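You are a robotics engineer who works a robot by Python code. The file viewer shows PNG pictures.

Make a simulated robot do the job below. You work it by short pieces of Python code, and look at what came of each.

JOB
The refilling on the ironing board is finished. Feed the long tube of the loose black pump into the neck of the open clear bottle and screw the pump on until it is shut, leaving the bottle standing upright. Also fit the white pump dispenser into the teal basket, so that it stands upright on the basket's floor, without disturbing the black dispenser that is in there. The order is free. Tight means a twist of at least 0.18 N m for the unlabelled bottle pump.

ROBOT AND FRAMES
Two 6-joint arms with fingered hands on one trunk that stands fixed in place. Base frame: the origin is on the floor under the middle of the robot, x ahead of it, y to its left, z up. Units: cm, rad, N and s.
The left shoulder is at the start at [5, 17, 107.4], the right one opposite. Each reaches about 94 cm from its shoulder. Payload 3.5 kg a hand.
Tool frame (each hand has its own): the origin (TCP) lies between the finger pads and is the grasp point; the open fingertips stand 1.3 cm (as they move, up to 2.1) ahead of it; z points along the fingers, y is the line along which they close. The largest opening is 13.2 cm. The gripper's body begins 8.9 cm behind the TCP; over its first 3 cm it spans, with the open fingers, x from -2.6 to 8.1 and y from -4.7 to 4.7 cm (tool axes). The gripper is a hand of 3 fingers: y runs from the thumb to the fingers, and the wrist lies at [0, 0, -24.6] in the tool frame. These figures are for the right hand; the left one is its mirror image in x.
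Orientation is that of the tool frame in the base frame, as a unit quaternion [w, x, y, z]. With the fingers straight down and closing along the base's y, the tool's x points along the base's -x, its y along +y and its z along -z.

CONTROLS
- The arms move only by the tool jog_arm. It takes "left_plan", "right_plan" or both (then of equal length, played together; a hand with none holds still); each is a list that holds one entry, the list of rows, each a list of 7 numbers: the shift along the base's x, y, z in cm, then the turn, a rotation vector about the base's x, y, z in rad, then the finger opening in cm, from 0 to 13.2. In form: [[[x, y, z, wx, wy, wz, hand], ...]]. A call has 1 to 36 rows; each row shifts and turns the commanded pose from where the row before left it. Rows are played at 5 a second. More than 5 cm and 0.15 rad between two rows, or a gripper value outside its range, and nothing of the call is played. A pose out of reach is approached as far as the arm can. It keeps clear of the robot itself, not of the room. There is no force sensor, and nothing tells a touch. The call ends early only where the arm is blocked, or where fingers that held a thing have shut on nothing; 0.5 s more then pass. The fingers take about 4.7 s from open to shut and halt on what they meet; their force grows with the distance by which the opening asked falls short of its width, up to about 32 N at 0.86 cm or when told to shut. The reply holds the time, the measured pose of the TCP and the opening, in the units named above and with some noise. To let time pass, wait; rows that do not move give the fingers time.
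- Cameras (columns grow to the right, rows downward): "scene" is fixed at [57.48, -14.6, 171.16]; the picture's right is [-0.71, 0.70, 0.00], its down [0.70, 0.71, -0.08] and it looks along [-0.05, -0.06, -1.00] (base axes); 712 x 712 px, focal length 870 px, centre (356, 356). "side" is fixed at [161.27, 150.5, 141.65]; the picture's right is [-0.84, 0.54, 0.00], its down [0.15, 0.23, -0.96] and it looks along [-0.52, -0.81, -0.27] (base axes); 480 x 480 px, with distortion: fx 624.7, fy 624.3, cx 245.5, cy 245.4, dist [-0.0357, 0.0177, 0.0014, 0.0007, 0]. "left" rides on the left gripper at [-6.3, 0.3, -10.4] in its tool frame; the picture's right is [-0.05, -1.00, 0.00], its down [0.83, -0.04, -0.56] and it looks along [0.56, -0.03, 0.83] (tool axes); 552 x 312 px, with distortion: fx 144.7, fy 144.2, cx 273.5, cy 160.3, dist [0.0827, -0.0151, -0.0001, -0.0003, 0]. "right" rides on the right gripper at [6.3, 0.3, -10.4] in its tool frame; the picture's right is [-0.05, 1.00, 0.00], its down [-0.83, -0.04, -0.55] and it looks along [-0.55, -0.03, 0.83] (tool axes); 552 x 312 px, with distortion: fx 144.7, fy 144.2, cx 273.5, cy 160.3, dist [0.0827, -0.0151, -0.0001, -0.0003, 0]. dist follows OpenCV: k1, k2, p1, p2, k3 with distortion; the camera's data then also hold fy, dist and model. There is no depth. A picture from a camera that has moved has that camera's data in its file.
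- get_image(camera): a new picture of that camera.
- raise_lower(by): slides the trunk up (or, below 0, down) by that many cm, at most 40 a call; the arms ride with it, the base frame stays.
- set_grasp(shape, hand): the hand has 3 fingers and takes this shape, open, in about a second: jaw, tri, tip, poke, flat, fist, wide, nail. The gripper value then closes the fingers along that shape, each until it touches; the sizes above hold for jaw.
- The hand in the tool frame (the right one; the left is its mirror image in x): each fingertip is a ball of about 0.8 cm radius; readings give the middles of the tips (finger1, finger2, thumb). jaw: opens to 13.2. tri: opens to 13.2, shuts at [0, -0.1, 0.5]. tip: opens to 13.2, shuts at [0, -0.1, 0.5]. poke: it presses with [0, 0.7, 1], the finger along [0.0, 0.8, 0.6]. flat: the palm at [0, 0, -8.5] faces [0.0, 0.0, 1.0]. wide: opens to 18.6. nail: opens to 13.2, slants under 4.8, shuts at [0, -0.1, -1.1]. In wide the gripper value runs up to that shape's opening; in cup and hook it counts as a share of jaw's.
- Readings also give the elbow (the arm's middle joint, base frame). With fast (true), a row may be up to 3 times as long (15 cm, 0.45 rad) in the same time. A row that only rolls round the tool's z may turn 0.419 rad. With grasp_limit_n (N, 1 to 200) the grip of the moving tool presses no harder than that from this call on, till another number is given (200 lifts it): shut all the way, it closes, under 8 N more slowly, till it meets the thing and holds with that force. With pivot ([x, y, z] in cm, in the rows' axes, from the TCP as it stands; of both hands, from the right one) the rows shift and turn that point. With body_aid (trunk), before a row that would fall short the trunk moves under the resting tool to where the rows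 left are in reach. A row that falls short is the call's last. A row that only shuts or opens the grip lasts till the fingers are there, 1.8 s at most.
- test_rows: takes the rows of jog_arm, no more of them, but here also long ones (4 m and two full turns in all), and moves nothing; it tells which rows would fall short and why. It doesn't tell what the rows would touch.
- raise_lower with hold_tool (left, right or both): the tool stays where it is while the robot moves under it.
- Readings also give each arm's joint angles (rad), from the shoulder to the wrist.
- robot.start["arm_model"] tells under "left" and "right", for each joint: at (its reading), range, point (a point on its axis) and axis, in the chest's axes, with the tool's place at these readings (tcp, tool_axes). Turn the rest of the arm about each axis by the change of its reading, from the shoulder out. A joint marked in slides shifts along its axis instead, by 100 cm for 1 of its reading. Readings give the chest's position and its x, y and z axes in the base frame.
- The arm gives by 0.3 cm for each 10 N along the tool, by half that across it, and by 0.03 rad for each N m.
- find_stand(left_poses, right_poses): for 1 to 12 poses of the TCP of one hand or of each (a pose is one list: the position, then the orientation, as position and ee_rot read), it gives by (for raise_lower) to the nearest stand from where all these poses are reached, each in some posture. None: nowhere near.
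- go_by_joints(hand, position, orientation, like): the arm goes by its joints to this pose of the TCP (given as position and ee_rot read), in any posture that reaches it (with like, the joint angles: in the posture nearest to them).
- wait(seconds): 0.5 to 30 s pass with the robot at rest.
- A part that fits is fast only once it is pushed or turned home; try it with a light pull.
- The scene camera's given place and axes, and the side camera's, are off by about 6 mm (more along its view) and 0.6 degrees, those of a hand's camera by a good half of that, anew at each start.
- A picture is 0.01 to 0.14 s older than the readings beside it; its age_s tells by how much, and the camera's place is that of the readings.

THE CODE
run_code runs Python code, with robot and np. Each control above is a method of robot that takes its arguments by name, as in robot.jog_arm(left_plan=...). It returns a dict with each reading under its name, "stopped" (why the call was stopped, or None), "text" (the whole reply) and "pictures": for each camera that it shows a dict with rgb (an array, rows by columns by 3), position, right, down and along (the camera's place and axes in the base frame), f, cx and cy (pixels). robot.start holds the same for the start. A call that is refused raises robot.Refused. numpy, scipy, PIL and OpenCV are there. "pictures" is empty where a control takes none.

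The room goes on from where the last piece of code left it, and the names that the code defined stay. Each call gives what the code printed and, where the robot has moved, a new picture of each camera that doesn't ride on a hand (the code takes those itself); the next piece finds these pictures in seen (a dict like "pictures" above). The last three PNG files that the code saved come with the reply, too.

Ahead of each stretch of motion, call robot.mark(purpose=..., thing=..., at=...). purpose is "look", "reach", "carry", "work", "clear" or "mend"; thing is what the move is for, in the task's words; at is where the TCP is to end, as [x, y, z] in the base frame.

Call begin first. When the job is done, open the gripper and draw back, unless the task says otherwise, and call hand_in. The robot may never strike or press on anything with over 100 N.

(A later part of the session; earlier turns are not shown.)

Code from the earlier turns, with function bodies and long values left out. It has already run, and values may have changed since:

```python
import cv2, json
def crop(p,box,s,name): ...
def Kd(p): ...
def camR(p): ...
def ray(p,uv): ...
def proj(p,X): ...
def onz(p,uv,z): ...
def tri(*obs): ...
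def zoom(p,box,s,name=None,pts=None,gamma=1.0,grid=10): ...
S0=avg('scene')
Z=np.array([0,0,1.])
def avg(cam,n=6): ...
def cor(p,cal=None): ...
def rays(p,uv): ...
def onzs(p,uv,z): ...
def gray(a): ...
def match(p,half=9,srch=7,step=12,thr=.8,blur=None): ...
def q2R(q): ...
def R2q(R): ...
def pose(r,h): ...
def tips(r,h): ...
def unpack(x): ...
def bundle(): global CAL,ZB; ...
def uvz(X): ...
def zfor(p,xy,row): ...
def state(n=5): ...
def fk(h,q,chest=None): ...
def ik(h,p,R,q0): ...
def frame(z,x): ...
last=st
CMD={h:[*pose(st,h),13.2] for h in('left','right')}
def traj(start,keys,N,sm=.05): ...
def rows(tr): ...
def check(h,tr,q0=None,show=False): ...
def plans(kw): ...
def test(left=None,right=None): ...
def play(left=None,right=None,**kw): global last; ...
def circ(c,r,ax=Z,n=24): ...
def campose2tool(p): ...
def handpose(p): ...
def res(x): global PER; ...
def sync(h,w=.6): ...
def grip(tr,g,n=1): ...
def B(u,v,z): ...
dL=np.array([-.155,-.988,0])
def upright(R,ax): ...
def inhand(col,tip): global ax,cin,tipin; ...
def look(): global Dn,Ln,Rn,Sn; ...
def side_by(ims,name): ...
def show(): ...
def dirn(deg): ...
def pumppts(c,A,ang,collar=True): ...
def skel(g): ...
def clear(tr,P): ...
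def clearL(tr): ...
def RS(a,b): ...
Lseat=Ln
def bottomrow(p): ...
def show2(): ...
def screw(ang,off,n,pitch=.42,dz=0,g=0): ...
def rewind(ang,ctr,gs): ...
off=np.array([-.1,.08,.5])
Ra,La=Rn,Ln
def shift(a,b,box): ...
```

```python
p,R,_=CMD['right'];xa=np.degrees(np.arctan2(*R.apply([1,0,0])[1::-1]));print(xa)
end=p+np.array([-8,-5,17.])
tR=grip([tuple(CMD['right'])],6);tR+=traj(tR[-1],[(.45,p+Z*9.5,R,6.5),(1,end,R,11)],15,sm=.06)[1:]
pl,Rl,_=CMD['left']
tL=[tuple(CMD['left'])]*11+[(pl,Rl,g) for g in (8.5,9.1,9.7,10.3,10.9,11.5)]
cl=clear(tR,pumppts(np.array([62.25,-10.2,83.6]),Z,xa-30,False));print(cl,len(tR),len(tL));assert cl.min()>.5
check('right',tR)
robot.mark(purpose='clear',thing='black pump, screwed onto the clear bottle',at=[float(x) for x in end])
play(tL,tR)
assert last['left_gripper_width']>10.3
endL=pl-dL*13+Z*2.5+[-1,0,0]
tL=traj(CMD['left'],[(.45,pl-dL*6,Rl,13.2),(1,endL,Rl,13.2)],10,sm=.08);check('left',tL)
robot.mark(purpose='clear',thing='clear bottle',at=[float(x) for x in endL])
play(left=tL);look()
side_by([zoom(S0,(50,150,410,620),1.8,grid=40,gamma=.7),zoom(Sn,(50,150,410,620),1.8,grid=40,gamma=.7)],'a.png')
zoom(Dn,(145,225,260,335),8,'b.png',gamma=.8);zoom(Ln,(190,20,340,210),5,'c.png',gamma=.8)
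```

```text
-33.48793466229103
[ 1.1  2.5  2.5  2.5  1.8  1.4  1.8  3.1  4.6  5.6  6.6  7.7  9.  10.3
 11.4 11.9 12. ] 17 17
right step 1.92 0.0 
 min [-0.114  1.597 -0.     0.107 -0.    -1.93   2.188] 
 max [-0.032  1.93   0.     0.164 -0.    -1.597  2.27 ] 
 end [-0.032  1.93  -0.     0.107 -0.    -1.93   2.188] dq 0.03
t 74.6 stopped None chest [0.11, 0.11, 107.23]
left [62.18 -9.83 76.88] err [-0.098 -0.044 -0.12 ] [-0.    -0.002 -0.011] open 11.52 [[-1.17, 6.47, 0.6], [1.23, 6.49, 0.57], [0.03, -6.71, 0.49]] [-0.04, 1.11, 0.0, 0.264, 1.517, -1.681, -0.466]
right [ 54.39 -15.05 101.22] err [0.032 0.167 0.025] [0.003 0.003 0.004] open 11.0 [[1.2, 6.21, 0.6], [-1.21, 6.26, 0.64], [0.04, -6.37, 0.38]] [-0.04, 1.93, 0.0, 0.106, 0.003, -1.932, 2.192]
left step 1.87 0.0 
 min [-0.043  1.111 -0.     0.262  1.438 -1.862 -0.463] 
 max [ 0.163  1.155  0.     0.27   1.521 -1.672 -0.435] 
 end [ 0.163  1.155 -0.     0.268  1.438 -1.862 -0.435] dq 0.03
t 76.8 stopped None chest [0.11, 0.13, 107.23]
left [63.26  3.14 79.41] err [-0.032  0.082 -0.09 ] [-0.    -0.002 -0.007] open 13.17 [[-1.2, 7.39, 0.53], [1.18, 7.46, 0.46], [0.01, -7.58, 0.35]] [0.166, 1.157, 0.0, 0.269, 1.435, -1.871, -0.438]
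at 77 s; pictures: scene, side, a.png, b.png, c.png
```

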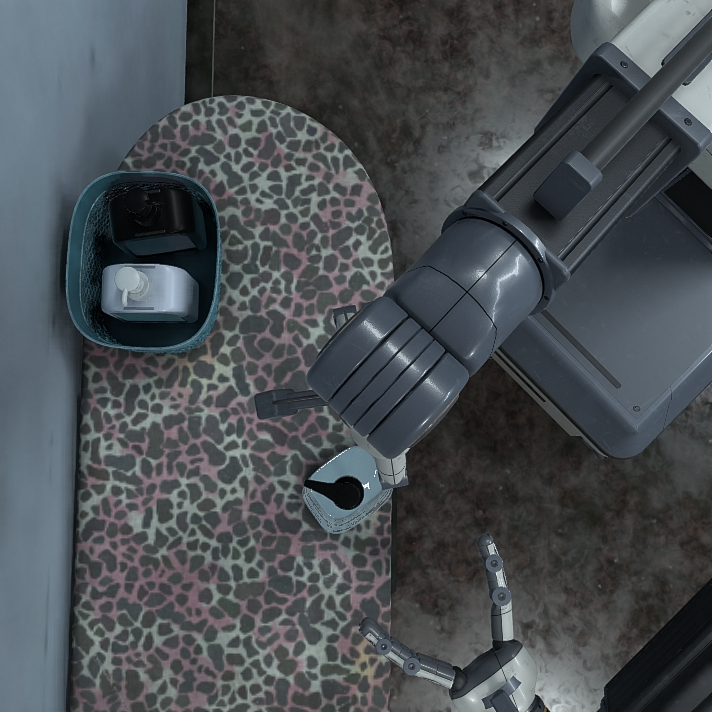

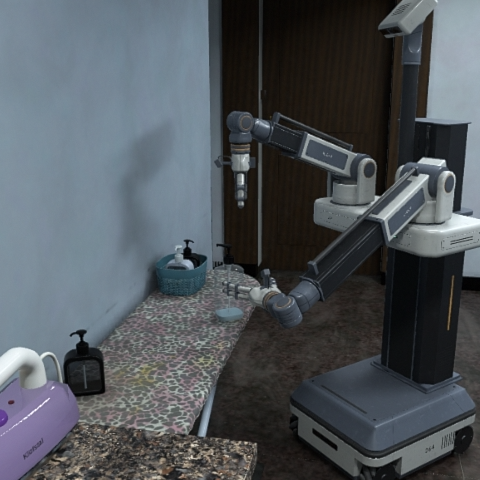

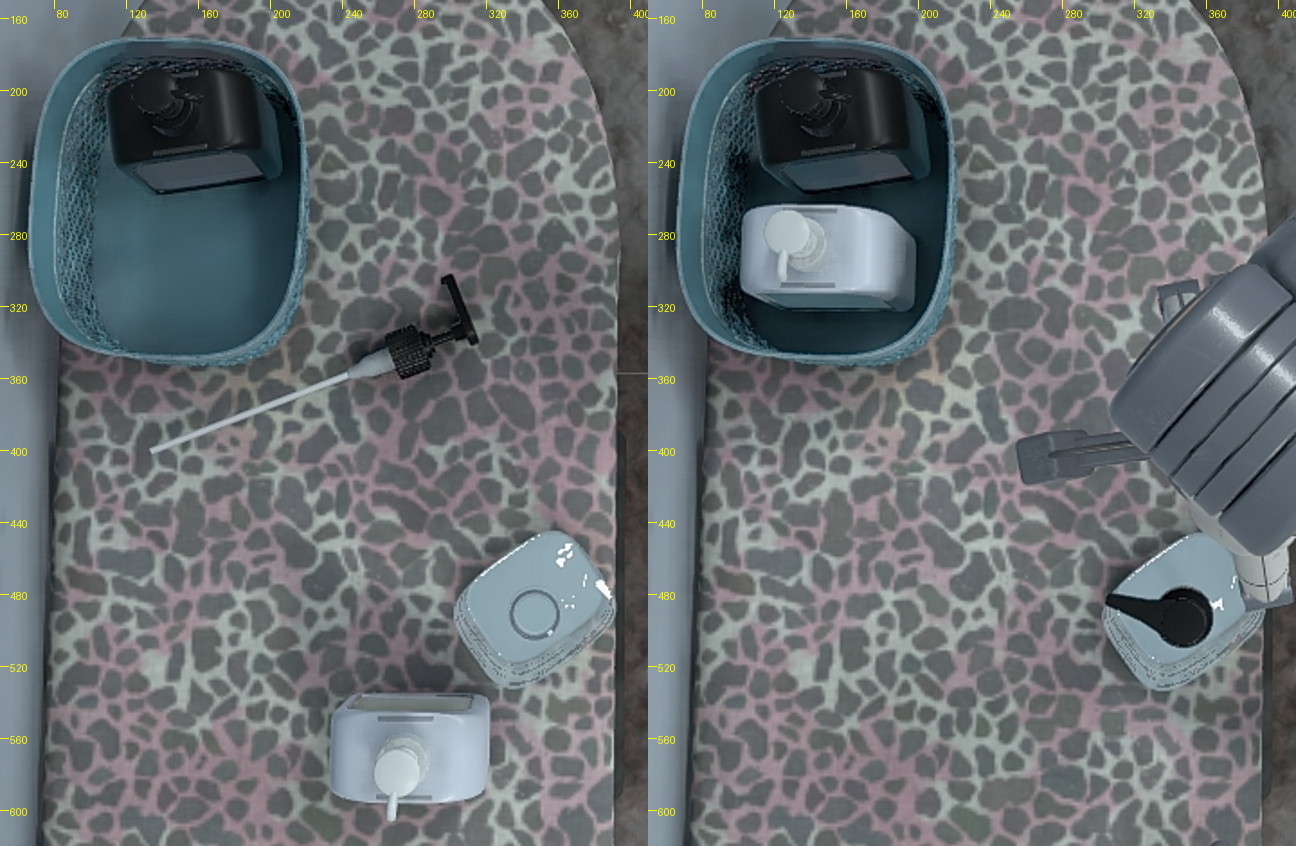

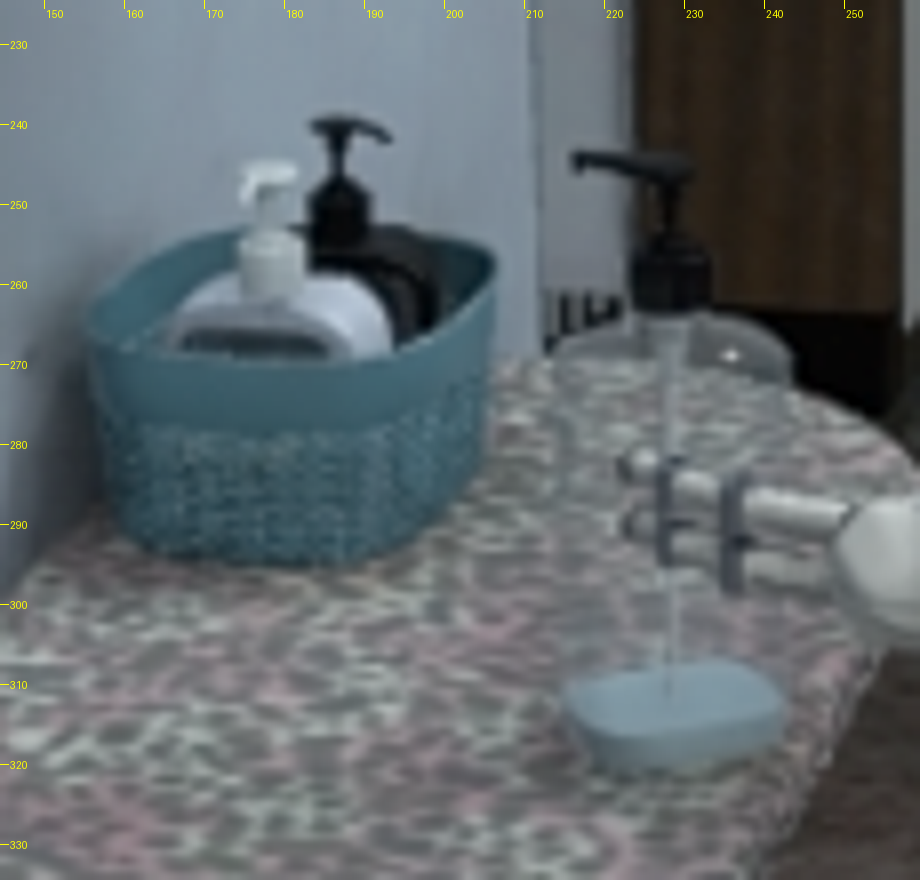

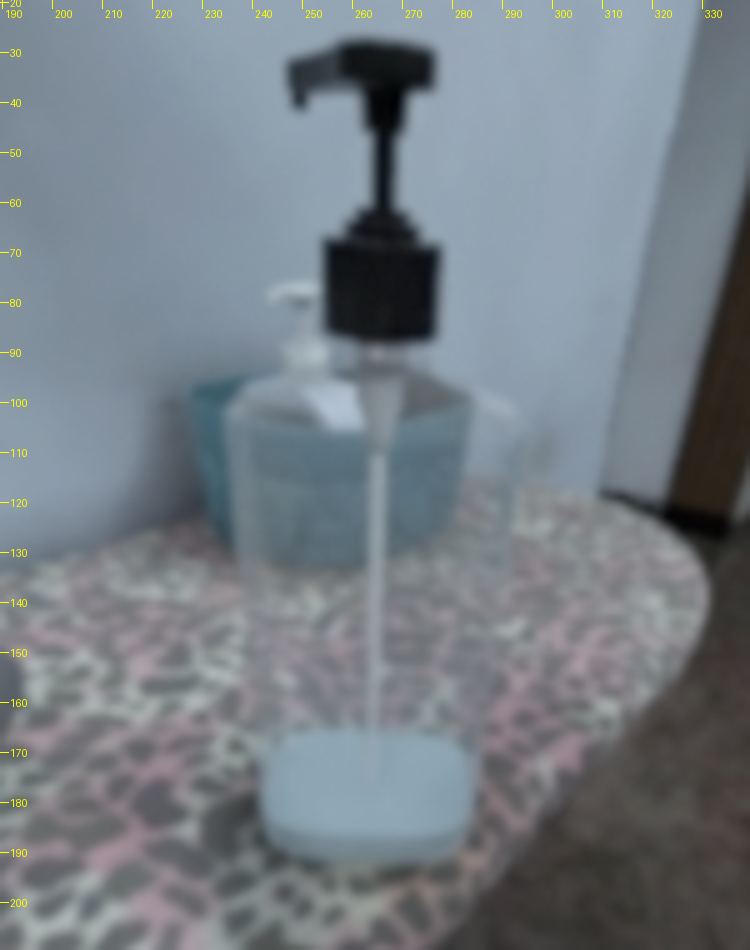

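Request:
hand_in()

```text
Handed in.
```

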